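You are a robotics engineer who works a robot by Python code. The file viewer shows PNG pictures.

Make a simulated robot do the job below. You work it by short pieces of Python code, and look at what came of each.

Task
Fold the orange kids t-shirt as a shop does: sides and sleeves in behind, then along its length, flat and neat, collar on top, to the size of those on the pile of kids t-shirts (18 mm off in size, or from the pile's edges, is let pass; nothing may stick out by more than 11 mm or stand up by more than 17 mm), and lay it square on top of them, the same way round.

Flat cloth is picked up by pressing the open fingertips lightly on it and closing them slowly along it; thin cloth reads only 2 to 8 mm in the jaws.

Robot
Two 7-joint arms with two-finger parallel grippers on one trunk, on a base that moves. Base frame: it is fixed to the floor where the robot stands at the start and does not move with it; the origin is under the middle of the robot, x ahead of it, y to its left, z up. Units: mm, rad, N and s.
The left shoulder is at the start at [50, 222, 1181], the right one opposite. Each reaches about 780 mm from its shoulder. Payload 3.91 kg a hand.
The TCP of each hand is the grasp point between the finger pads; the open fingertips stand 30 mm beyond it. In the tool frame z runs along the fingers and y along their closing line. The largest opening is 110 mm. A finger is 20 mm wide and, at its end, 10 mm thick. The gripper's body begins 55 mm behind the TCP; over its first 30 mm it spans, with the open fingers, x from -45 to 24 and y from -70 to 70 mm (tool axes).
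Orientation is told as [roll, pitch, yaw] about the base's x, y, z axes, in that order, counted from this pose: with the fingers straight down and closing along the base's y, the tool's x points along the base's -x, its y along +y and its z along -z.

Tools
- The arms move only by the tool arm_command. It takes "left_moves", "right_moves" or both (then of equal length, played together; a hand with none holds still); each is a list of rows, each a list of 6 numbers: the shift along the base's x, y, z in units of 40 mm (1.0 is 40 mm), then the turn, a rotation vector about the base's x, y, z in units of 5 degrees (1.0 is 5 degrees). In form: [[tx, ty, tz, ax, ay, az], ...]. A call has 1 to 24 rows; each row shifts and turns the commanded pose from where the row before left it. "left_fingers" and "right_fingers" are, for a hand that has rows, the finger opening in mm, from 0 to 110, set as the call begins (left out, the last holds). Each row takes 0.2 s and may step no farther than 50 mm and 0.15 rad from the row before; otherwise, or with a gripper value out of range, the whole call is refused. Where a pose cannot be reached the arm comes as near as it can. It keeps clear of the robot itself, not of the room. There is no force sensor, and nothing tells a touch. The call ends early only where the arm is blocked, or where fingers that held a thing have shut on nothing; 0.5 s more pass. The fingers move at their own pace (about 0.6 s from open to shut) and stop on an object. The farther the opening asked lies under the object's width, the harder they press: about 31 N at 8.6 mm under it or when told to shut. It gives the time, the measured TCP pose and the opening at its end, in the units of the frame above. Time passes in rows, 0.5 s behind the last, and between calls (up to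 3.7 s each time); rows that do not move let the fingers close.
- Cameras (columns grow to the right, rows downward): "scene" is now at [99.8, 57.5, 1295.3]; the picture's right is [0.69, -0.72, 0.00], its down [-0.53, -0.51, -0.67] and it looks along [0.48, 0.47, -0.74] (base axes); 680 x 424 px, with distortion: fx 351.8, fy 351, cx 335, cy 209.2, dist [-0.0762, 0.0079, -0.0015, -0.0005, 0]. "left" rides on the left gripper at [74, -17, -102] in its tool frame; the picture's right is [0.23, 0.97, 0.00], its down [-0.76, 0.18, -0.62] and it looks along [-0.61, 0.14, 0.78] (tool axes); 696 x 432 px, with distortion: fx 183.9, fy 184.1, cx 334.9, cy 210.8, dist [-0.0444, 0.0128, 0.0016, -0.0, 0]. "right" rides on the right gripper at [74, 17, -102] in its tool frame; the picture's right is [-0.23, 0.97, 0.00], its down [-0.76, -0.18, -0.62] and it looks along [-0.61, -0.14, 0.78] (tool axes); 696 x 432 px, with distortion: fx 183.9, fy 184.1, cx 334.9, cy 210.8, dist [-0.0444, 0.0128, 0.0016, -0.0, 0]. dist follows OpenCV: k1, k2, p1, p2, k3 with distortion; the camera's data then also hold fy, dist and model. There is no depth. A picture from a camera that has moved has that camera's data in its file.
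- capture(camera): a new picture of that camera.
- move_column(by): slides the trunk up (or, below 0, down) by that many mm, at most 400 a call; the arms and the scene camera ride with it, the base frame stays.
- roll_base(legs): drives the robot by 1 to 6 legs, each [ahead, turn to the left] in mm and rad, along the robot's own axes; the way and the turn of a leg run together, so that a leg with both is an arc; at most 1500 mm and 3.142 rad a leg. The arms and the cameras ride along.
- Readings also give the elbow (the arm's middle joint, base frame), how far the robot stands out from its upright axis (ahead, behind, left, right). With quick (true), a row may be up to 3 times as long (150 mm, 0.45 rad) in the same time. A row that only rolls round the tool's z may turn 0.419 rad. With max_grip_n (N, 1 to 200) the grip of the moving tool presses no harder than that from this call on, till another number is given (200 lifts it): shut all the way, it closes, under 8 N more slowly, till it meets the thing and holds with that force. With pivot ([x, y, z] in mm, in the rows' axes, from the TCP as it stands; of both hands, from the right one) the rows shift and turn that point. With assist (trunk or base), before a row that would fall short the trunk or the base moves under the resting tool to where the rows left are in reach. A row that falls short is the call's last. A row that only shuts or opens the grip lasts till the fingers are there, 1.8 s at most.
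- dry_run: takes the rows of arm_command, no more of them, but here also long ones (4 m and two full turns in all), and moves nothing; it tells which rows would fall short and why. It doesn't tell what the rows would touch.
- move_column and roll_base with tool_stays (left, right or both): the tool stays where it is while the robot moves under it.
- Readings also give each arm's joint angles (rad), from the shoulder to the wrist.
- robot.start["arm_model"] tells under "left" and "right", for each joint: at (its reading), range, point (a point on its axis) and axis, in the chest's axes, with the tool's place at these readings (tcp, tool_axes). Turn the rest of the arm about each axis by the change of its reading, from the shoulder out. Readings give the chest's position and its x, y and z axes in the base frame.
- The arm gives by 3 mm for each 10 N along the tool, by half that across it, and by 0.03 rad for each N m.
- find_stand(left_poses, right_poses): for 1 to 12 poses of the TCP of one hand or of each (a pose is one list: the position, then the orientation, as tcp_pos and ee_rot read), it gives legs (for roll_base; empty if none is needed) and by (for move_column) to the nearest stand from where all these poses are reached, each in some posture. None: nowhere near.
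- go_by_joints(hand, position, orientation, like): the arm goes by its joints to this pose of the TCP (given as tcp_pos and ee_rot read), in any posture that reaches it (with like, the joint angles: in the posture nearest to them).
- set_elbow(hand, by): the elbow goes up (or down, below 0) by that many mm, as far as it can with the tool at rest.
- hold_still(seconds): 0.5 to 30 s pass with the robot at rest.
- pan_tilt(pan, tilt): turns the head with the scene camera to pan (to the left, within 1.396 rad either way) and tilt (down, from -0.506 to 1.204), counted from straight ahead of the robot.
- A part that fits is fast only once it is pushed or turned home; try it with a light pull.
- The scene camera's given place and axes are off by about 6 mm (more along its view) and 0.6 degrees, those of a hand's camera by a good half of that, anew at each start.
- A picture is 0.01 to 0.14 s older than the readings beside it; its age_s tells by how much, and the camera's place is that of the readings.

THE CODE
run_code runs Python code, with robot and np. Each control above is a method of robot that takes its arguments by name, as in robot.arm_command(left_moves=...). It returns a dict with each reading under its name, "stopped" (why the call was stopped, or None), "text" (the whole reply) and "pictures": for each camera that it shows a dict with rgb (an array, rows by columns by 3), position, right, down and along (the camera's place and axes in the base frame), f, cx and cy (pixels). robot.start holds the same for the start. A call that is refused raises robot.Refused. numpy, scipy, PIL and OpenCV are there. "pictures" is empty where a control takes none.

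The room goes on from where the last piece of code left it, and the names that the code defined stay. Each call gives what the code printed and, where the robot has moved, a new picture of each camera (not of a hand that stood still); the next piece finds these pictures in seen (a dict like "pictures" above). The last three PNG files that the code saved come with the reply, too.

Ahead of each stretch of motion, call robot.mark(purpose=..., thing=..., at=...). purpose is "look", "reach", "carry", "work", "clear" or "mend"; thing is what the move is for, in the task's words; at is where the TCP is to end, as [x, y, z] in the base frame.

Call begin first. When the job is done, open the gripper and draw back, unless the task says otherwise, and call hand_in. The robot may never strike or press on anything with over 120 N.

Request:
begin()

```text
The code runs in /workdir/runs/start0.
t: 0.0
left_tcp_pos: [280.2, 401.3, 1089.6]
left_ee_rot: [0.007, 0.0, 0.0]
left_grip_width: 109.9
left_joint angles: [0.583, 1.937, -0.403, 2.176, 1.934, -1.567, 0.429]
left_elbow: [11.0, 503.0, 1274.0]
right_tcp_pos: [339.6, 32.6, 1170.3]
right_ee_rot: [0.0, -0.002, 0.0]
right_grip_width: 109.9
right_joint angles: [2.042, 0.166, -1.478, 1.658, -1.091, 1.688, -1.599]
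right_elbow: [314.0, -252.0, 1317.0]
trunk travel left (down, up): [-423.0, 59.0]
robot x, y, heading: [2.1, -2.0, 0.002]
stands out: [390.0, 290.0, 570.0, 300.0]
chest position: [0.0, -0.0, 1181.0]
chest axes: [[1.0, 0.0, 0.0], [0.0, 1.0, 0.0], [0.0, 0.0, 1.0]]
head pan, tilt: [0.766, 0.834]
at 0 s; pictures: scene, right, left
```

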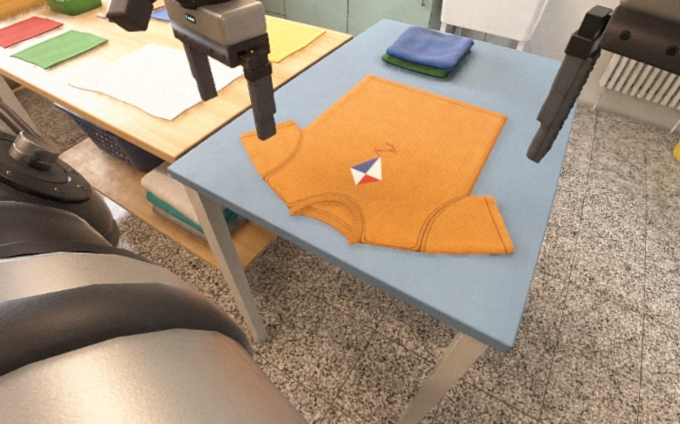

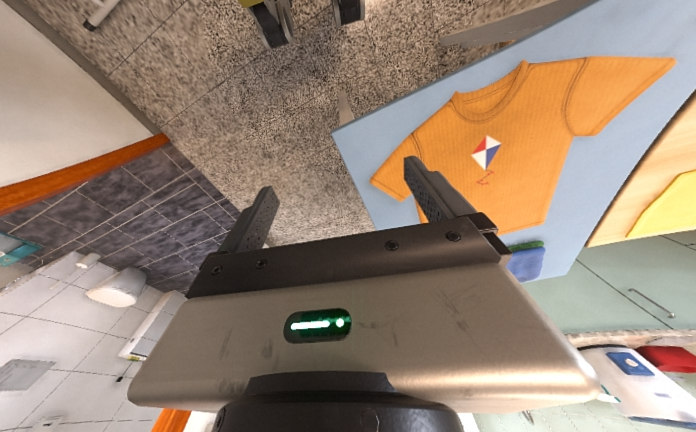

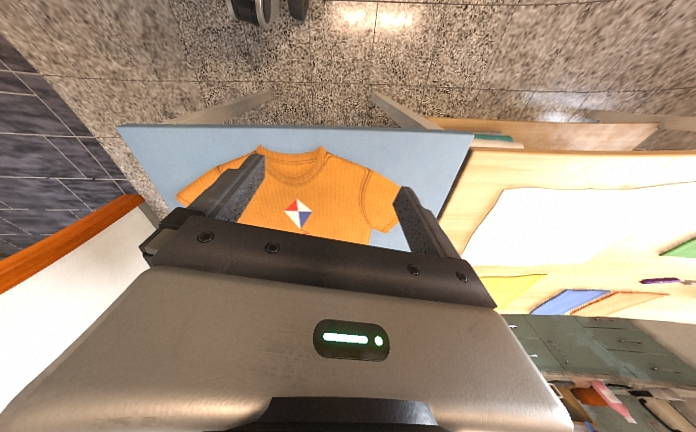

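```python
import numpy as np, cv2, json
from PIL import Image
st=robot.start
for k,v in st.items():
    if k not in('pictures','text'): print(k, v)
for c,p in st['pictures'].items():
    print(c,{k:v for k,v in p.items() if k!='rgb'})
import os; print(os.listdir('.'))
def save(img,name,scale=1,box=None):
    im=Image.fromarray(img)
    if box: im=im.crop(box)
    im=im.resize((int(im.width*scale),int(im.height*scale)),Image.LANCZOS)
    im.save(name)
P0=st['pictures']
save(P0['scene']['rgb'],'a.png',3,(150,0,600,370))
save(P0['right']['rgb'],'b.png',3,(320,0,696,300))
save(P0['left']['rgb'],'c.png',3,(100,100,500,280))
```

```text
stopped None
t 0.0
left_tcp_pos [280.2, 401.3, 1089.6]
left_ee_rot [0.007, 0.0, 0.0]
left_grip_width 109.9
left_joint angles [0.583, 1.937, -0.403, 2.176, 1.934, -1.567, 0.429]
left_elbow [11.0, 503.0, 1274.0]
right_tcp_pos [339.6, 32.6, 1170.3]
right_ee_rot [0.0, -0.002, 0.0]
right_grip_width 109.9
right_joint angles [2.042, 0.166, -1.478, 1.658, -1.091, 1.688, -1.599]
right_elbow [314.0, -252.0, 1317.0]
trunk travel left (down, up) [-423.0, 59.0]
robot x, y, heading [2.1, -2.0, 0.002]
stands out [390.0, 290.0, 570.0, 300.0]
chest position [0.0, -0.0, 1181.0]
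chest axes [[1.0, 0.0, 0.0], [0.0, 1.0, 0.0], [0.0, 0.0, 1.0]]
head pan, tilt [0.766, 0.834]
arm_model {'left': {'at': [0.58311, 1.93819, -0.40404, 2.1766, 1.93417, -1.56783, 0.429], 'range': [[-1.15192, 2.96706], [-0.40143, 2.56563], [-2.56563, 2.56563], [0.03491, 2.51327], [-2.86234, 2.86234], [-2.00713, 2.00713], [-3.00197, 3.00197]], 'point': [[50.0, 157.8, 0.0], [50.0, 222.2, 0.0], [32.3, 305.6, 26.8], [10.5, 502.8, 93.2], [102.2, 481.5, 99.9], [280.3, 400.1, 98.6], [280.3, 400.5, 43.6]], 'axis': [[0.0, -1.0, 0.0], [0.8347, 0.0, 0.5506], [0.1978, -0.9333, -0.2998], [0.1444, 0.3302, -0.9328], [-0.9097, 0.4153, 0.0062], [-0.4153, -0.9096, -0.0053], [0.0008, -0.0061, 1.0]], 'slides': [False, False, False, False, False, False, False], 'tcp': [280.2, 401.3, -91.4], 'tool_axes': [[-1.0, -0.0006, 0.0008], [-0.0006, 1.0, 0.0061], [-0.0008, 0.0061, -1.0]]}, 'right': {'at': [2.04186, 0.16598, -1.47864, 1.65789, -1.09083, 1.68791, -1.59942], 'range': [[-1.15192, 2.96706], [-0.40143, 2.56563], [-2.56563, 2.56563], [0.03491, 2.51327], [-2.86234, 2.86234], [-2.00713, 2.00713], [-3.00197, 3.00197]], 'point': [[50.0, -157.8, 0.0], [50.0, -222.2, 0.0], [128.5, -237.0, 40.0], [313.6, -251.8, 136.3], [333.9, -161.9, 156.3], [339.4, 32.6, 179.3], [339.5, 32.6, 124.3]], 'axis': [[0.0, -1.0, 0.0], [0.4538, 0.0, -0.8911], [0.8789, -0.1652, 0.4476], [-0.4654, -0.0908, 0.8804], [0.028, 0.9927, 0.1172], [-0.9996, 0.0283, -0.001], [0.001, 0.0003, -1.0]], 'slides': [False, False, False, False, False, False, False], 'tcp': [339.6, 32.6, -10.7], 'tool_axes': [[-1.0, -0.0003, -0.001], [-0.0003, 1.0, 0.0003], [0.001, 0.0003, -1.0]]}}
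scene {'position': array([  99.8,   57.5, 1295.3]), 'right': array([ 0.6935, -0.7205,  0.    ]), 'down': array([-0.5335, -0.5135, -0.6721]), 'along': array([ 0.4842,  0.4661, -0.7405]), 'f': 351.8, 'cx': 335.0, 'cy': 209.2, 'fy': 351.0, 'dist': array([-0.0762,  0.0079, -0.0015, -0.0005,  0.    ]), 'model': 'radial', 'age_s': 0.035}
right {'position': array([ 265.2,   49.8, 1272.2]), 'right': array([0.2259, 0.9741, 0.0015]), 'down': array([ 0.7602, -0.1772,  0.6249]), 'along': array([ 0.609 , -0.1401, -0.7807]), 'f': 183.9, 'cx': 334.9, 'cy': 210.8, 'fy': 184.1, 'dist': array([-0.0444,  0.0128,  0.0016, -0.    ,  0.    ]), 'model': 'radial', 'age_s': 0.056}
left {'position': array([ 203.9,  382.5, 1192.8]), 'right': array([-0.2288,  0.9735,  0.0061]), 'down': array([0.7607, 0.1748, 0.6251]), 'along': array([ 0.6074,  0.1477, -0.7805]), 'f': 183.9, 'cx': 334.9, 'cy': 210.8, 'fy': 184.1, 'dist': array([-0.0444,  0.0128,  0.0016, -0.    ,  0.    ]), 'model': 'radial', 'age_s': 0.051}
['now.json', '.link', '.new', '.mark', '.shown', 'printed.txt', 'pics']
at 0 s; pictures: a.png, b.png, c.png
```

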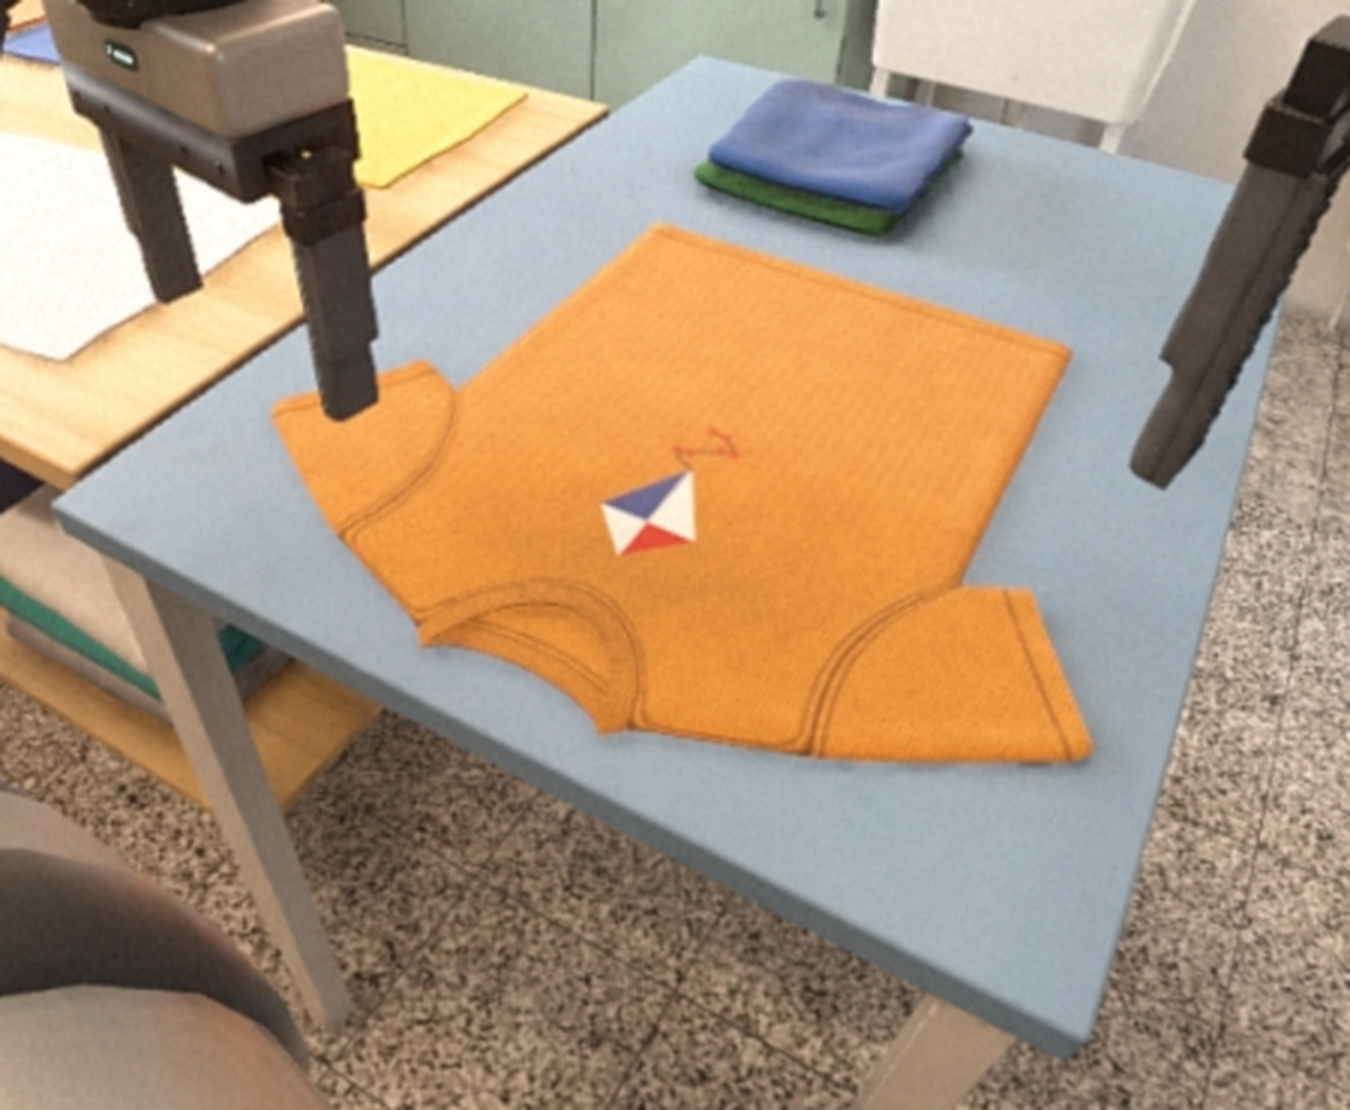

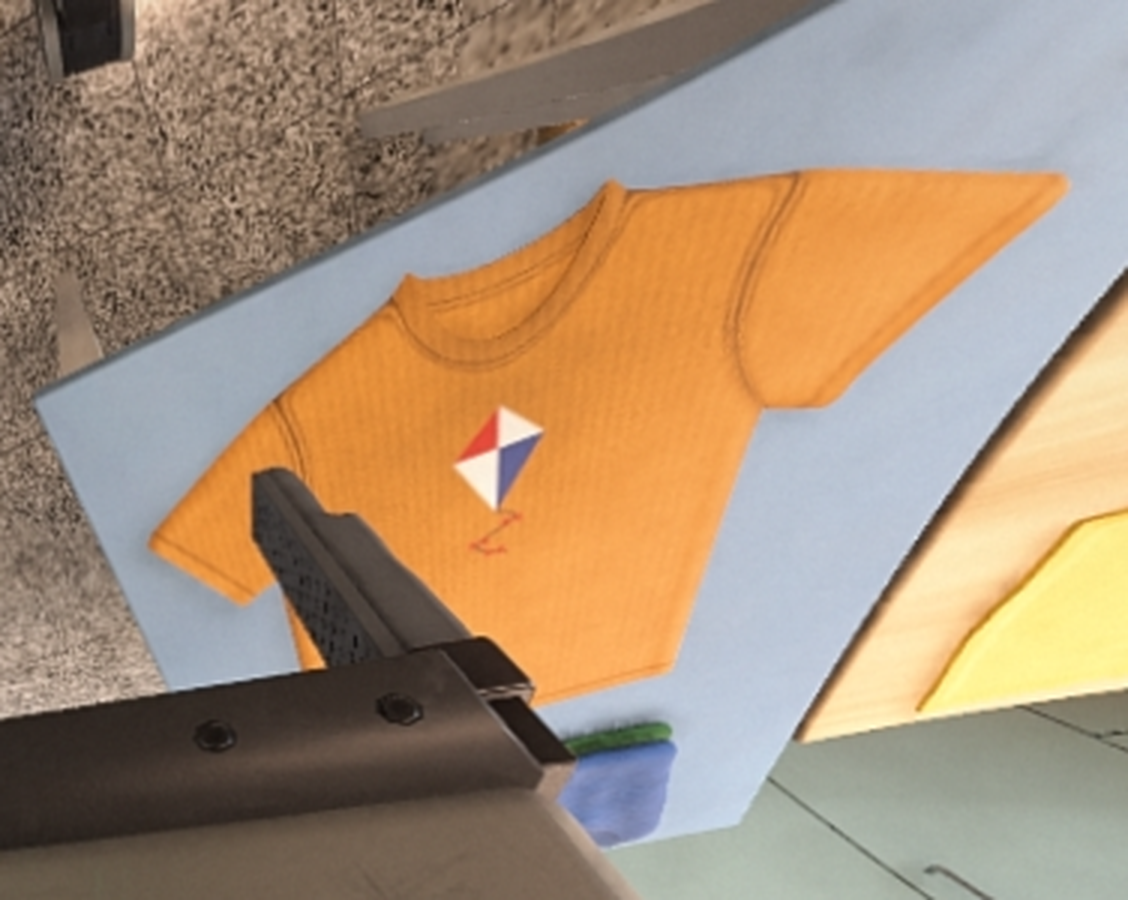

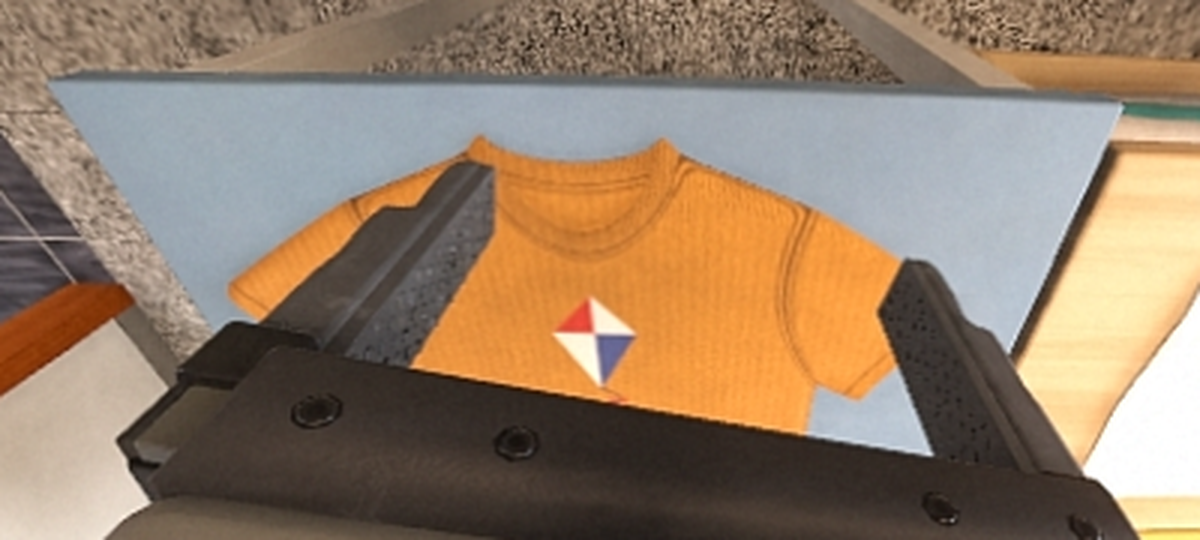

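```python
def K(p): return np.array([[p['f'],0,p['cx']],[0,p['fy'],p['cy']],[0,0,1.]])
def Rm(p): return np.array([p['right'],p['down'],p['along']],float)
def ray(p,uv):
    n=cv2.undistortPointsIter(np.array([[uv]],float),K(p),np.array(p['dist'],float),None,None,(3,100,1e-9))[0,0]
    d=Rm(p).T@np.array([n[0],n[1],1.]); return np.array(p['position'],float),d/np.linalg.norm(d)
def onz(p,uv,z):
    o,d=ray(p,uv); return o+d*(z-o[2])/d[2]
def proj(p,X):
    X=np.atleast_2d(np.array(X,float)); c=(X-p['position'])@Rm(p).T
    return cv2.projectPoints(c.reshape(-1,1,3),np.zeros(3),np.zeros(3),K(p),np.array(p['dist'],float))[0][:,0]
def tri(obs):
    A=np.zeros((3,3));b=np.zeros(3);rs=[]
    for p,uv in obs:
        o,d=ray(p,uv);M=np.eye(3)-np.outer(d,d);A+=M;b+=M@o;rs.append((o,M))
    X=np.linalg.solve(A,b); return X,[round(float(np.linalg.norm(M@(X-o))),1) for o,M in rs]
S,R_,L_=P0['scene'],P0['right'],P0['left']
fs=lambda x,y:(150+(x+.5)/3-.5,(y+.5)/3-.5)
fr=lambda x,y:(320+(x+.5)/3-.5,(y+.5)/3-.5)
fl=lambda x,y:(100+(x+.5)/3-.5,100+(y+.5)/3-.5)
pts={'kiteC':[(S,fs(646,521)),(R_,fr(499,447)),(L_,fl(595,334))],
'kiteTop':[(S,fs(619,556)),(R_,fr(501,405)),(L_,fl(590,296))],
'kiteBot':[(S,fs(692,470)),(R_,fr(497,511)),(L_,fl(601,388))],
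'kiteL':[(S,fs(601,504)),(R_,fr(544,430)),(L_,fl(637,335))],
'kiteR':[(S,fs(696,541)),(R_,fr(454,466)),(L_,fl(552,334))],
'colL':[(S,fs(423,645)),(R_,fr(613,181)),(L_,fl(665,138))],
'colR':[(S,fs(603,734)),(R_,fr(409,274)),(L_,fl(480,135))],
'tabNR':[(S,fs(1084,1040)),(R_,fr(36,403)),(L_,fl(49,82))],
'tabNL':[(S,fs(54,503)),(L_,fl(1122,106))],
'slvR':[(S,fs(1091,756)),(R_,fr(150,545)),(L_,fl(228,292))],
'slvL':[(S,fs(271,410)),(R_,fr(1069,180))],
'slvL2':[(S,fs(428,361)),(R_,fr(828,406)),(L_,fl(861,399))],
'hemL':[(S,fs(657,224)),(R_,fr(671,671))],
'tabFL':[(S,fs(701,56)),(R_,fr(741,822))],
'pileNL':[(S,fs(706,152)),(R_,fr(674,742))],
}
for k,o in pts.items():
    X,r=tri(o);print(k,X.round(1),r)
```

```text
kiteC [490.6 360.8 853.2] [3.7, 2.4, 1.9]
kiteTop [456.  353.2 852.5] [4.1, 2.9, 2.4]
kiteBot [548.7 372.1 854. ] [4.6, 3.3, 2.3]
kiteL [484.8 393.3 851.6] [3.6, 2.4, 1.5]
kiteR [498.7 327.7 853.2] [3.9, 3.1, 2.2]
colL [328.4 386.5 849.1] [3.5, 2.6, 3.4]
colR [352.6 272.6 848.5] [4.3, 3.4, 3.7]
tabNR [379.9  10.7 840.5] [4.8, 5.8, 4.3]
tabNL [242.1 656.3 846.8] [3.2, 3.2]
slvR [517.8  79.  849.4] [6.2, 6.0, 3.6]
slvL [393.5 613.  863.2] [0.7, 0.7]
slvL2 [513.4 595.8 851.7] [5.9, 3.2, 3.0]
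hemL [748.2 567.3 886.9] [1.6, 1.6]
tabFL [1010.3  731.6  915.9] [0.9, 0.9]
pileNL [822.9 578.5 918.8] [0.3, 0.3]
at 0 s; pictures: none, as the robot has not moved
```

```python
from scipy.optimize import least_squares
from scipy.spatial.transform import Rotation as Rot
def adj(p,d):
    q=dict(p); Rr=Rot.from_rotvec(d[3:]).as_matrix()
    q['position']=np.array(p['position'])+d[:3]
    for k in('right','down','along'): q[k]=Rr@np.array(p[k])
    return q
cams={id(S):0,id(R_):1,id(L_):2}; CL=[S,R_,L_]
names=[k for k in pts if k!='pileNL']
def res(x):
    cs=[adj(CL[i],x[6*i:6*i+6]) for i in range(3)]
    zt=x[18]; r=[]
    for i in range(3):
        sp,sa=((4,0.007) if i==0 else (2.2,0.004))
        r+=list(x[6*i:6*i+3]/sp)+list(x[6*i+3:6*i+6]/sa)
    for j,k in enumerate(names):
        X=[x[19+2*j],x[20+2*j],zt+(0 if k.startswith('tab') else 4)]
        for p,uv in pts[k]:
            r+=list((proj(cs[cams[id(p)]],X)[0]-uv)/(0.4 if k.startswith('kite') else 0.8))
    return np.array(r)
x0=np.r_[np.zeros(18),848,np.concatenate([onz(*pts[k][0],850)[:2] for k in names])]
sol=least_squares(res,x0,loss='soft_l1',x_scale=np.r_[np.tile([1,1,1,.002,.002,.002],3),np.ones(1+2*len(names))])
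x=sol.x; print(x[:18].reshape(3,6).round(4),x[18]); print(sol.fun[18:].round(1))
cov=np.linalg.inv(sol.jac.T@sol.jac);print('sd z',cov[18,18]**.5)
for j,k in enumerate(names): print(k,x[19+2*j:21+2*j].round(1))
def top(p,z,x0=200,x1=1250,y0=-50,y1=900,s=1.0,grid=50):
    xs=np.arange(x1,x0,-1/s); ys=np.arange(y1,y0,-1/s)
    XX,YY=np.meshgrid(xs,ys,indexing='ij')
    W=np.stack([XX,YY,np.full_like(XX,z)],-1).reshape(-1,3)
    c=(W-p['position'])@Rm(p).T
    xn=c[:,0]/c[:,2];yn=c[:,1]/c[:,2];r2=xn*xn+yn*yn;k1,k2,p1,p2,k3=p['dist']
    f=1+k1*r2+k2*r2*r2
    u=p['f']*(xn*f+2*p1*xn*yn+p2*(r2+2*xn*xn))+p['cx']; v=p['fy']*(yn*f+p1*(r2+2*yn*yn)+2*p2*xn*yn)+p['cy']
    u[(c[:,2]<=0)|(r2>9)]=-10
    im=cv2.remap(np.ascontiguousarray(p['rgb']),u.reshape(XX.shape).astype('f4'),v.reshape(XX.shape).astype('f4'),cv2.INTER_CUBIC)
    if grid:
        ov=im.copy()
        for gx in range(int(np.ceil(x0/grid))*grid,int(x1),grid):
            r=int(round((x1-gx)*s)); cv2.line(ov,(0,r),(im.shape[1],r),(0,0,0),1); cv2.putText(im,str(gx),(2,r-2),0,.4,(255,255,255),1);cv2.putText(ov,str(gx),(2,r-2),0,.4,(255,255,255),1)
        for gy in range(int(np.ceil(y0/grid))*grid,int(y1),grid):
            c_=int(round((y1-gy)*s)); cv2.line(ov,(c_,0),(c_,im.shape[0]),(0,0,0),1); cv2.putText(im,str(gy),(c_+2,12),0,.4,(255,255,255),1);cv2.putText(ov,str(gy),(c_+2,12),0,.4,(255,255,255),1)
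        im=cv2.addWeighted(im,.75,ov,.25,0)
    return im
Sa=adj(S,x[:6]); Ra=adj(R_,x[6:12]); La=adj(L_,x[12:18])
Image.fromarray(top(Sa,x[18]+3,x0=200,x1=1400,y0=-50,y1=950)).save('a.png')
save(S['rgb'],'b.png',9,(370,10,490,90))
save(R_['rgb'],'c.png',12,(490,225,570,295))
```

```text
[[ 3.1761e+00  3.3826e+00 -4.0891e+00  1.5000e-03  2.9000e-03  8.1000e-03]
 [-2.5492e+00 -1.5729e+00  9.4870e-01 -7.0000e-04  3.0000e-03 -3.7000e-03]
 [ 1.0036e+00  5.1150e-01 -6.2000e-03 -9.9000e-03  1.0000e-03  3.3000e-03]] 850.3907635372416
[ 0.7  0.8  0.6  0.5  0.7 -0.5 -0.3  0.2 -0.5  0.2  0.3  0.1  0.1  0.3
 -0.4  0.1  0.9 -0.   0.5 -0.1  0.9  0.3 -0.2 -0.9  0.4  0.  -0.2 -0.1
  0.9 -0.4 -0.3 -0.4 -0.1 -0.7 -0.9  0.9 -0.8 -0.3 -0.1 -0.2 -1.2  0.7
 -0.2 -0.6 -0.  -0.8 -1.2  0.5 -0.5  0.1 -0.3  0.3 -0.4 -0.3 -0.5  0.1
 -0.4  0.1  0.6 -0.2  0.  -0.3 -0.9 -0.1 -0.2 -0.1 -0.5  0.5  0.2 -0.2
  0.  -0.3 -0.6 -0.1 -0.4  0.3]
sd z 5.401491408495372
kiteC [487.2 360.5]
kiteTop [452.6 352.5]
kiteBot [545.5 372.3]
kiteL [480.2 391.9]
kiteR [495.3 327.6]
colL [325.2 383.4]
colR [349.1 271.1]
tabNR [375.1  14.3]
tabNL [238.9 650.2]
slvR [512.8  80.7]
slvL [394.5 624. ]
slvL2 [507.7 591.9]
hemL [787.2 608.5]
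tabFL [1145.6  849.3]
at 0 s; pictures: a.png, b.png, c.png
```

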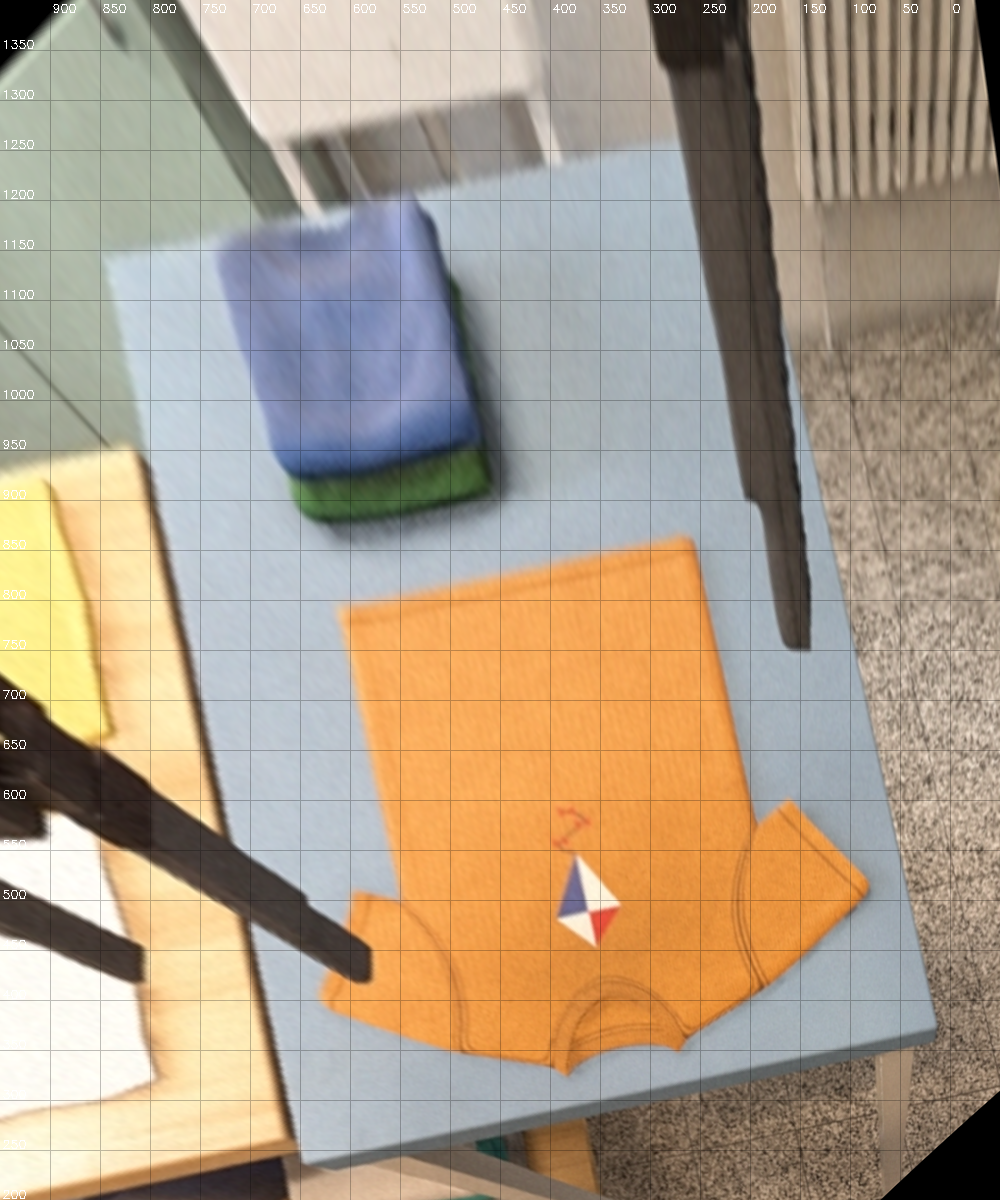

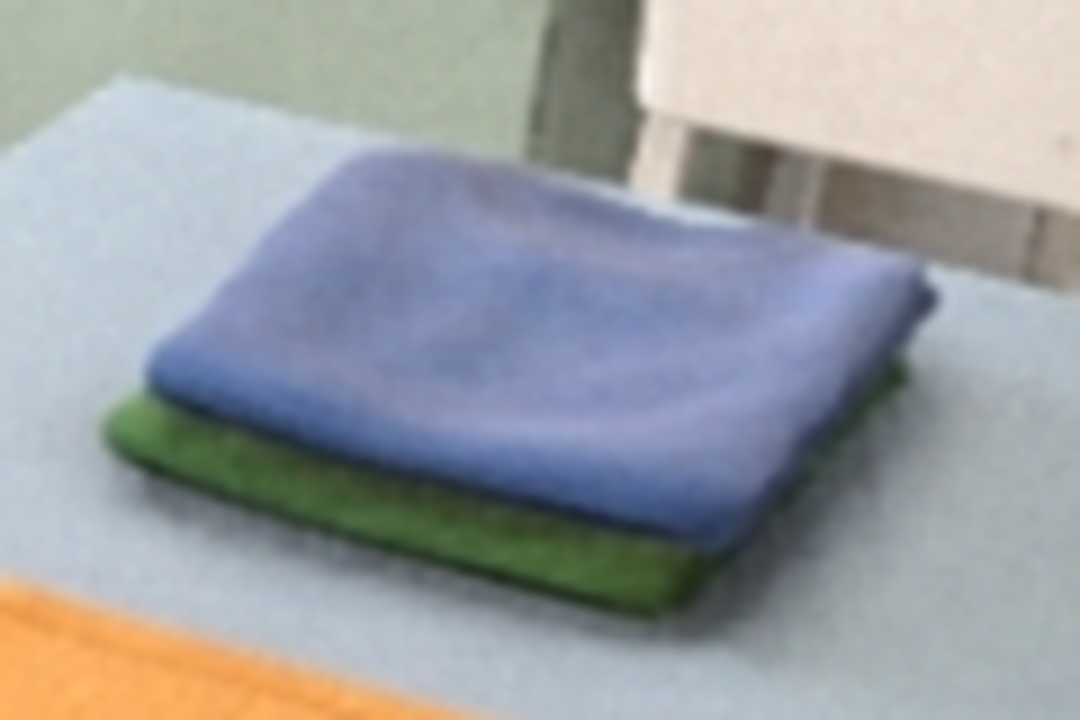

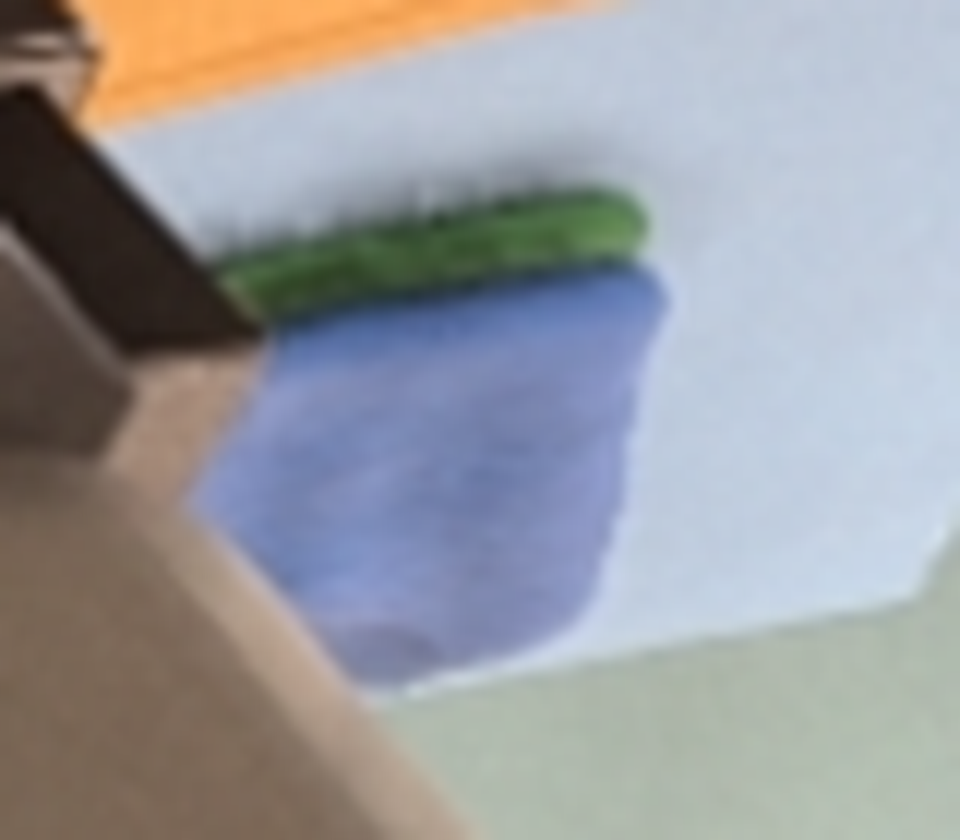

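```python
ZT=850.
O=np.array([375.1,14.3]); vv=np.array([238.9,650.2])-O; vv/=np.linalg.norm(vv); uu=np.array([vv[1],-vv[0]])
print(uu,vv,np.arctan2(uu[1],uu[0]))
def T(X): X=np.array(X,float); return np.r_[(X[:2]-O)@uu,(X[:2]-O)@vv,X[2:]]
def B(u,v,z): return np.r_[O+u*uu+v*vv,z]
print('wheels',onz(Ra,(275,40),30),onz(Ra,(350,20),30),onz(La,(255,22),30),onz(La,(298,17),30))
print('legs',T(onz(Sa,(262,340),0)),T(onz(La,(275,88),0)),T(onz(La,(372,92),0)),T(onz(Ra,(343,90),0)))
Image.fromarray(top(Ra,0,x0=-300,x1=2500,y0=-2000,y1=1000,s=.35,grid=200)).save('a.png')
Image.fromarray(top(Sa,0,x0=-300,x1=2500,y0=-2000,y1=1000,s=.35,grid=200)).save('b.png')
save(R_['rgb'],'c.png',2)
for k in names: print(k,T(np.r_[x[19+2*names.index(k):21+2*names.index(k)],0]).round(0))
help(robot.find_stand)
```

```text
[0.97782266 0.20943458] [-0.20943458  0.97782266] 0.21099667543457776
wheels [  78.22951985 -220.15431834   30.        ] [ 95.11306772 162.76837117  30.        ] [121.91260223 -14.35395235  30.        ] [ 61.76559831 174.71501911  30.        ]
legs [ 24.34681387 607.91564275   0.        ] [ 4.59851723 64.88333785  0.        ] [ 12.41974    600.57186088   0.        ] [12.13837581 55.08403966  0.        ]
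kiteC [182. 315.   0.]
kiteTop [147. 315.   0.]
kiteBot [242. 314.   0.]
kiteL [182. 347.   0.]
kiteR [183. 281.   0.]
colL [ 28. 371.   0.]
colR [ 28. 257.   0.]
tabNR [0. 0. 0.]
tabNL [ -0. 650.   0.]
slvR [149.  36.   0.]
slvL [147. 592.   0.]
slvL2 [251. 537.   0.]
hemL [527. 495.   0.]
tabFL [928. 655.   0.]
Help on function call in module __main__:

call(**given)
at 0 s; pictures: a.png, b.png, c.png
```

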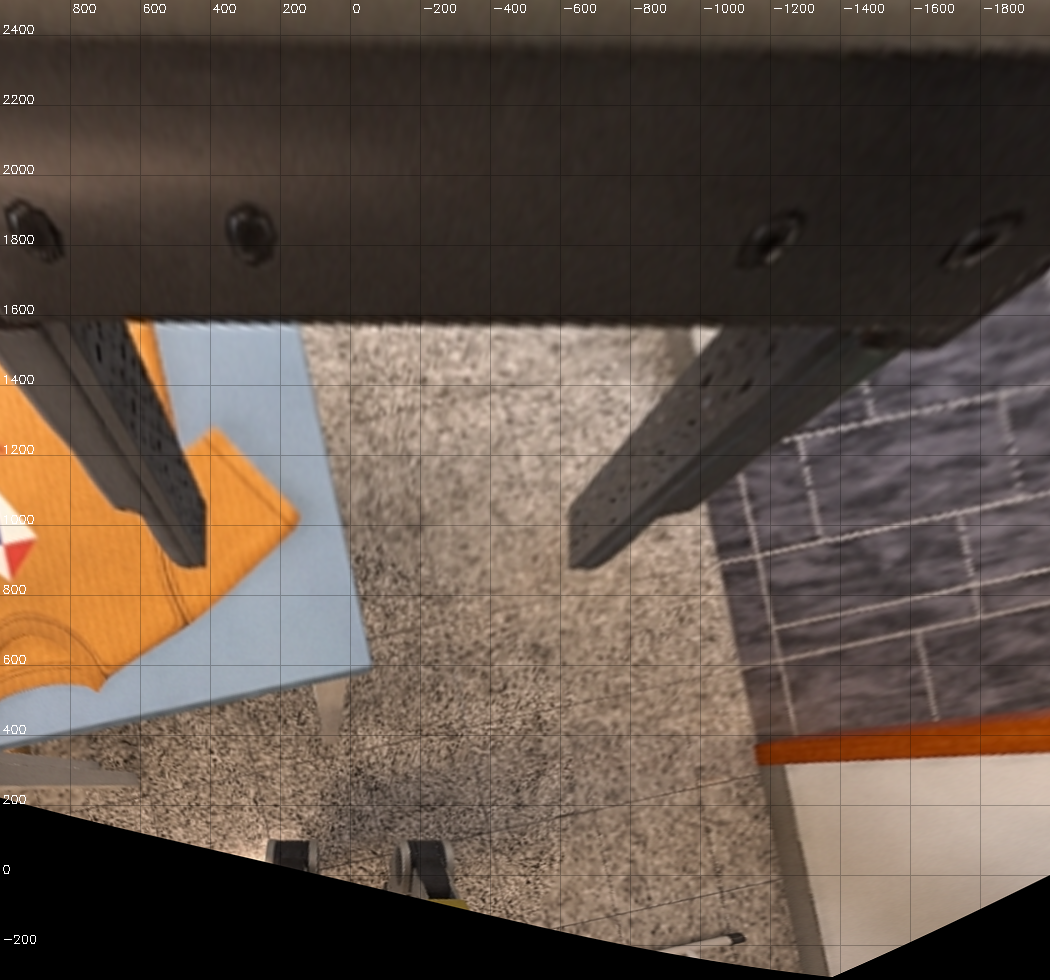

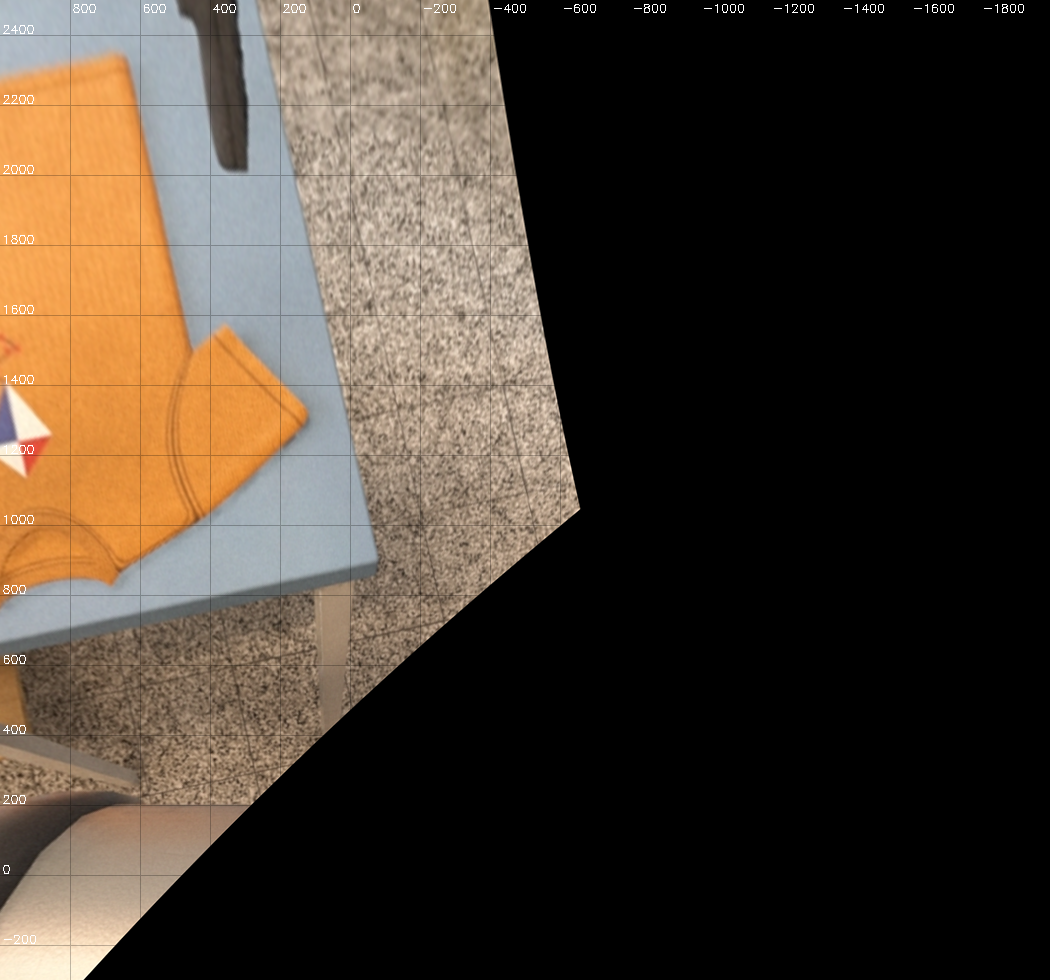

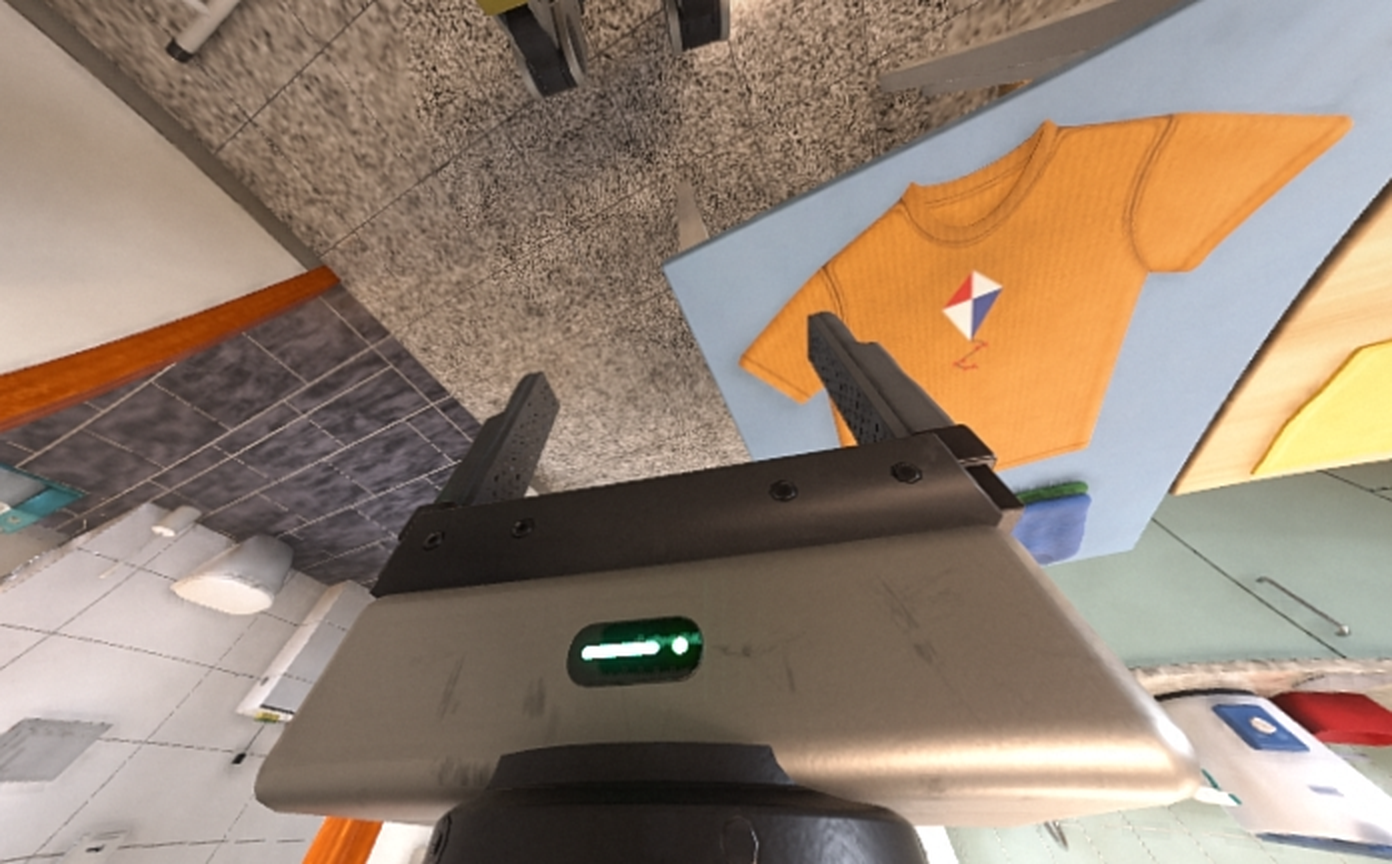

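```python
robot.mark(purpose="look",thing="floor beside the table",at=[339.6,32.6,1170.3])
r=robot.pan_tilt(pan=-0.45,tilt=1.1)
print(r['text'])
```

```text
t: 1.8
left_tcp_pos: [280.2, 401.3, 1089.6]
left_ee_rot: [0.007, 0.0, 0.0]
left_grip_width: 109.9
left_joint angles: [0.583, 1.937, -0.403, 2.176, 1.934, -1.567, 0.429]
left_elbow: [11.0, 503.0, 1274.0]
right_tcp_pos: [339.6, 32.6, 1170.3]
right_ee_rot: [0.0, -0.002, 0.0]
right_grip_width: 109.9
right_joint angles: [2.042, 0.166, -1.478, 1.658, -1.091, 1.688, -1.599]
right_elbow: [314.0, -252.0, 1317.0]
trunk travel left (down, up): [-423.0, 59.0]
robot x, y, heading: [2.1, -2.0, 0.002]
stands out: [390.0, 290.0, 570.0, 300.0]
chest position: [0.0, -0.0, 1181.0]
chest axes: [[1.0, 0.0, 0.0], [0.0, 1.0, 0.0], [0.0, 0.0, 1.0]]
head pan, tilt: [-0.452, 1.101]
at 2 s; pictures: scene
```

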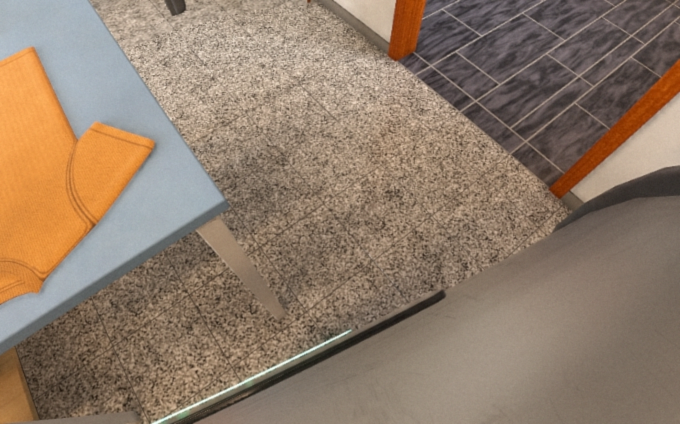

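```python
S1=seen['scene']; print({k:v for k,v in S1.items() if k!='rgb'})
for uv in [(155,422),(250,378),(350,331),(440,291)]:
    print([onz(S1,uv,z).round(0) for z in (1200,1150,1100,1000,850)])
for uv in [(175,12),(395,58),(555,197),(310,2),(280,317)]: print(T(onz(S1,uv,0)).round(0))
for uv in [(227,203),(156,145),(96,123),(33,47)]: print(T(onz(S1,uv,852)).round(0))
print('yellow',T(onz(Sa,(677,158),0)), 'radiator',T(onz(Sa,(600,122),0)),T(onz(Sa,(670,150),0)))
TH=np.arctan2(uu[1],uu[0])
R0=np.array([[-1,0,0],[0,1,0],[0,0,-1.]])
def Rtool(rpy): return Rot.from_euler('xyz',rpy).as_matrix()@R0
def rpy(Rt): return Rot.from_matrix(Rt@R0.T).as_euler('xyz')
for vfar in (410,480,550):
    r=robot.find_stand(left_poses=[list(B(60,vfar,882))+[0,0,TH]],right_poses=[list(B(515,vfar,882))+[0,0,TH]])
    print(vfar,r['text'])
```

```text
{'position': array([  99.2,  -28.7, 1275.3]), 'right': array([-0.4363, -0.8998,  0.    ]), 'down': array([-0.8021,  0.3889, -0.4532]), 'along': array([ 0.4078, -0.1977, -0.8914]), 'f': 351.8, 'cx': 335.0, 'cy': 209.2, 'fy': 351.0, 'dist': array([-0.0762,  0.0079, -0.0015, -0.0005,  0.    ]), 'model': 'radial', 'age_s': 0.053}
[array([ 107.,    5., 1200.]), array([ 113.,   28., 1150.]), array([ 118.,   51., 1100.]), array([ 129.,   96., 1000.]), array([146., 164., 850.])]
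[array([ 107.,  -14., 1200.]), array([ 113.,   -4., 1150.]), array([ 118.,    5., 1100.]), array([ 129.,   25., 1000.]), array([145.,  54., 850.])]
[array([ 107.,  -36., 1200.]), array([ 112.,  -41., 1150.]), array([ 117.,  -45., 1100.]), array([ 127.,  -55., 1000.]), array([143., -69., 850.])]
[array([ 106.,  -57., 1200.]), array([ 110.,  -76., 1150.]), array([ 114.,  -95., 1100.]), array([ 123., -133., 1000.]), array([ 136., -190.,  850.])]
[1873. -444.    0.]
[  748. -1189.     0.]
[ -301. -1160.     0.]
[ 1431. -1127.     0.]
[13. 35.  0.]
[-11.  -6. 852.]
[145.  31. 852.]
[251.  91. 852.]
[531. 129. 852.]
yellow [2220.92841875 -843.99137788    0.        ] radiator [2360.24532287 -367.52301582    0.        ] [2290.38310941 -806.14366579    0.        ]
410 legs: None
by: None
480 legs: None
by: None
550 legs: None
by: None
at 2 s; pictures: scene
```

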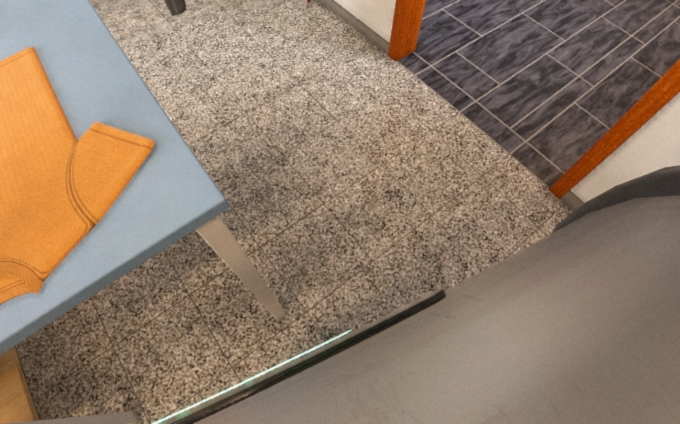

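```python
AM=st['arm_model']
def fk(hand,q):
    m=AM[hand]; Rr=np.eye(3); t=np.zeros(3); P=[]
    for i in range(7):
        p=np.array(m['point'][i]); a=np.array(m['axis'][i]); a=a/np.linalg.norm(a)
        P.append(Rr@p+t)
        Ri=Rot.from_rotvec(a*(q[i]-m['at'][i])).as_matrix()
        t=t+Rr@(p-Ri@p); Rr=Rr@Ri
    return Rr@np.array(m['tcp'])+t, Rr@np.array(m['tool_axes']).T, np.array(P)
def ik(hand,pos,Rt,q0=None):
    m=AM[hand]; lo,hi=np.array(m['range']).T
    q0=np.clip(np.array(m['at'] if q0 is None else q0),lo+.03,hi-.03)
    def f(q):
        p,Rr,_=fk(hand,q); return np.r_[p-pos,200*Rot.from_matrix(Rr@Rt.T).as_rotvec(),.3*(q-q0)]
    s=least_squares(f,q0,bounds=(lo+.02,hi-.02),max_nfev=60); return s.x,np.linalg.norm(s.fun[:6])
Rz=lambda a:Rot.from_euler('z',a).as_matrix()
Ry=lambda a:Rot.from_euler('y',a).as_matrix()
Rx=lambda a:Rot.from_euler('x',a).as_matrix()
D=np.deg2rad
for tilt in (0,20,45):
  for dz in (-301,-200):
    out=[]
    for X in range(220,800,40):
        q,e=ik('left',np.array([X,228,dz]),Ry(-D(tilt))@Rz(D(-90))@R0,[1,.8,-.5,1.6,1.5,-1.3,1.0]); out.append((X,round(e)))
    print(tilt,dz,out)
# scene-camera correction expressed in the camera frame
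dS=np.r_[Rm(S)@x[:3],Rm(S)@x[3:6]]; dR=np.r_[Rm(R_)@x[6:9],Rm(R_)@x[9:12]]; dL=np.r_[Rm(L_)@x[12:15],Rm(L_)@x[15:18]]
CORR={'scene':dS,'right':dR,'left':dL}
def cal(p,name):
    d=CORR[name]; M=Rm(p).T; return adj(p,np.r_[M@d[:3],M@d[3:]])
for uv in [(227,203),(156,145),(96,123),(33,47)]: print(T(onz(cal(S1,'scene'),uv,852)).round(0))
r=robot.dry_run(left_moves=[[0,0,0,0,0,0]]); print(r['text'])
```

```text
0 -301 [(220, 17), (260, 0), (300, 0), (340, 0), (380, 0), (420, 0), (460, 0), (500, 0), (540, 0), (580, 0), (620, 0), (660, 24), (700, 53), (740, 83), (780, 113)]
0 -200 [(220, 39), (260, 10), (300, 0), (340, 0), (380, 0), (420, 0), (460, 0), (500, 0), (540, 0), (580, 0), (620, 0), (660, 17), (700, 46), (740, 75), (780, 105)]
20 -301 [(220, 58), (260, 31), (300, 2), (340, 0), (380, 0), (420, 0), (460, 0), (500, 0), (540, 0), (580, 0), (620, 0), (660, 0), (700, 8), (740, 39), (780, 71)]
20 -200 [(220, 87), (260, 58), (300, 29), (340, 0), (380, 0), (420, 0), (460, 0), (500, 0), (540, 0), (580, 0), (620, 0), (660, 0), (700, 0), (740, 29), (780, 60)]
45 -301 [(220, 46), (260, 39), (300, 21), (340, 0), (380, 0), (420, 0), (460, 0), (500, 0), (540, 0), (580, 0), (620, 0), (660, 0), (700, 0), (740, 0), (780, 29)]
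45 -200 [(220, 124), (260, 115), (300, 84), (340, 51), (380, 17), (420, 0), (460, 0), (500, 0), (540, 0), (580, 0), (620, 0), (660, 0), (700, 0), (740, 0), (780, 11)]
[-10.  -4. 852.]
[145.  34. 852.]
[250.  95. 852.]
[528. 134. 852.]
every row is in reach
at 2 s; pictures: scene
```

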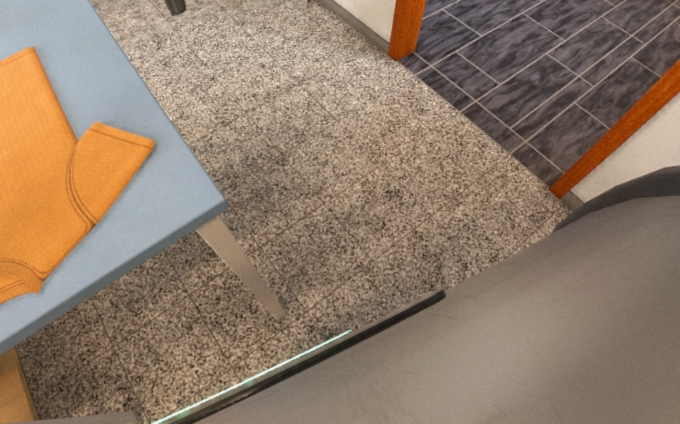

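```python
p0=T([2.1,-2.0,0])[:2]; h0=0.002-TH; h1=D(-65)
A=np.array([[np.cos(h1),1-np.sin(h1)],[np.sin(h1),np.cos(h1)]])
d,Rr=np.linalg.solve(A,np.array([288,-330])-p0); print(p0,d,Rr)
legs=[[0,float(h1-h0)],[float(d),0],[float(Rr*(np.pi/2-h1)),float(np.pi/2-h1)],[40,0]]
robot.mark(purpose="reach",thing="orange kids t-shirt",at=[float(a) for a in B(255,50,1170)])
r=robot.roll_base(legs=legs); print(r['text'])
r=robot.pan_tilt(pan=-0.35,tilt=0.75); print(r['robot x, y, heading'], T(r['robot x, y, heading']))
```

```text
[-368.14163655   62.18058728] 537.6436860433881 225.00227898149453
t: 14.4
left_tcp_pos: [274.1, -12.8, 1089.4]
left_ee_rot: [0.005, 0.002, 1.745]
left_grip_width: 109.9
left_joint angles: [0.583, 1.939, -0.405, 2.175, 1.934, -1.567, 0.428]
left_elbow: [221.0, -297.0, 1274.0]
right_tcp_pos: [627.5, 110.0, 1169.9]
right_ee_rot: [0.0, 0.0, 1.745]
right_grip_width: 109.9
right_joint angles: [2.04, 0.168, -1.478, 1.658, -1.093, 1.689, -1.6]
right_elbow: [912.0, 133.0, 1317.0]
trunk travel left (down, up): [-423.0, 60.0]
robot x, y, heading: [719.0, -223.2, 1.75]
stands out: [390.0, 290.0, 570.0, 300.0]
chest position: [718.3, -219.2, 1181.0]
chest axes: [[-0.1732, 0.9849, -0.0007], [-0.9849, -0.1732, 0.0], [-0.0001, 0.0007, 1.0]]
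head pan, tilt: [-0.452, 1.101]
cut short: leg 3
[718.9, -223.0, 1.75] [ 286.47660647 -304.04092479    1.75      ]
at 16 s; pictures: scene, right, left
```

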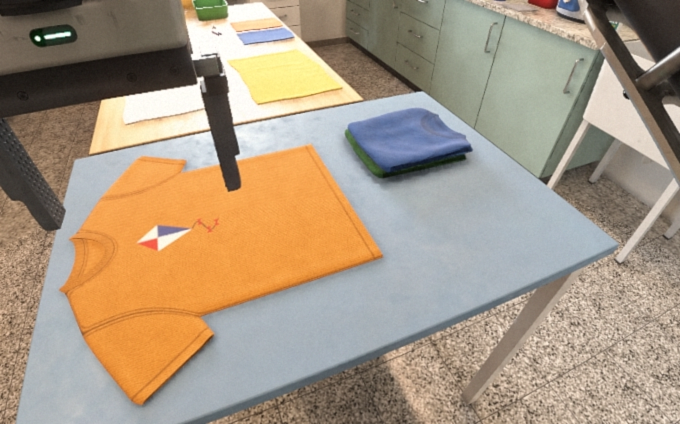

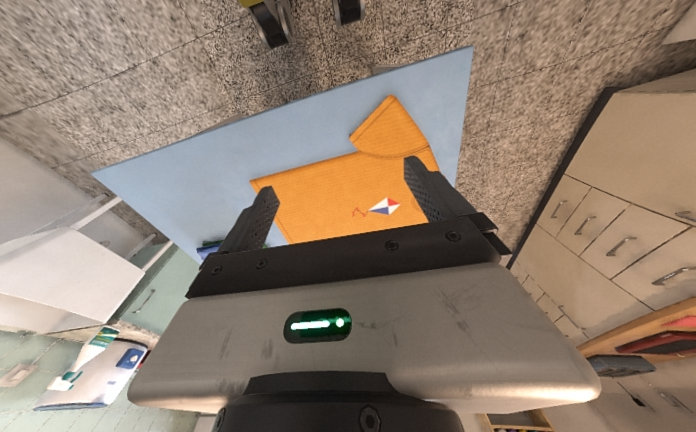

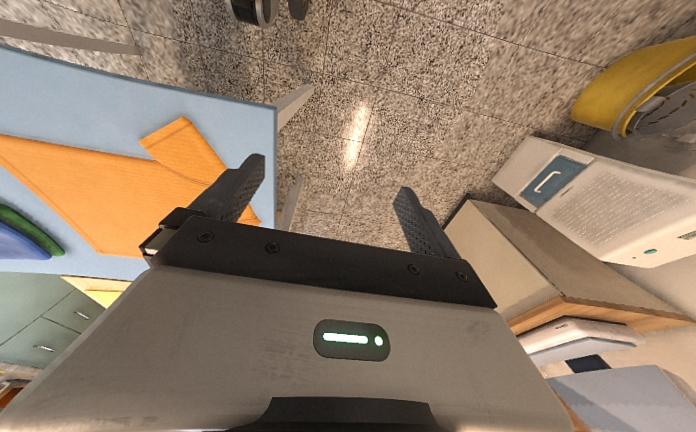

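```python
P2={k:seen[k] for k in seen}
S2,R2,L2=P2['scene'],P2['right'],P2['left']
save(S2['rgb'],'a.png',8,(330,90,490,195))
save(S2['rgb'],'b.png',2.5,(0,80,640,424))
def topT(p,z,u0=-30,u1=960,v0=-30,v1=680,s=1.3,grid=50):
    us=np.arange(u0,u1,1/s); vs=np.arange(v1,v0,-1/s)
    VV,UU=np.meshgrid(vs,us,indexing='ij')
    W=np.stack([O[0]+UU*uu[0]+VV*vv[0],O[1]+UU*uu[1]+VV*vv[1],np.full_like(UU,z)],-1).reshape(-1,3)
    c=(W-p['position'])@Rm(p).T
    xn=c[:,0]/c[:,2];yn=c[:,1]/c[:,2];r2=xn*xn+yn*yn;k1,k2,p1,p2,k3=p['dist']
    f=1+k1*r2+k2*r2*r2
    u=p['f']*(xn*f+2*p1*xn*yn+p2*(r2+2*xn*xn))+p['cx']; v=p['fy']*(yn*f+p1*(r2+2*yn*yn)+2*p2*xn*yn)+p['cy']
    u[(c[:,2]<=0)|(r2>9)]=-10
    im=cv2.remap(np.ascontiguousarray(p['rgb']),u.reshape(UU.shape).astype('f4'),v.reshape(UU.shape).astype('f4'),cv2.INTER_CUBIC)
    if grid:
        ov=im.copy()
        for g in range(int(np.ceil(v0/grid))*grid,int(v1),grid):
            r=int(round((v1-g)*s)); cv2.line(ov,(0,r),(im.shape[1],r),(0,0,0),1)
            for I in (im,ov): cv2.putText(I,str(g),(2,r-2),0,.4,(255,255,255),1)
        for g in range(int(np.ceil(u0/grid))*grid,int(u1),grid):
            c_=int(round((g-u0)*s)); cv2.line(ov,(c_,0),(c_,im.shape[0]),(0,0,0),1)
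            for I in (im,ov): cv2.putText(I,str(g),(c_+2,12),0,.4,(255,255,255),1)
        im=cv2.addWeighted(im,.78,ov,.22,0)
    return im
Image.fromarray(topT(cal(S2,'scene'),852)).save('c.png')
```

```text
at 16 s; pictures: a.png, b.png, c.png
```

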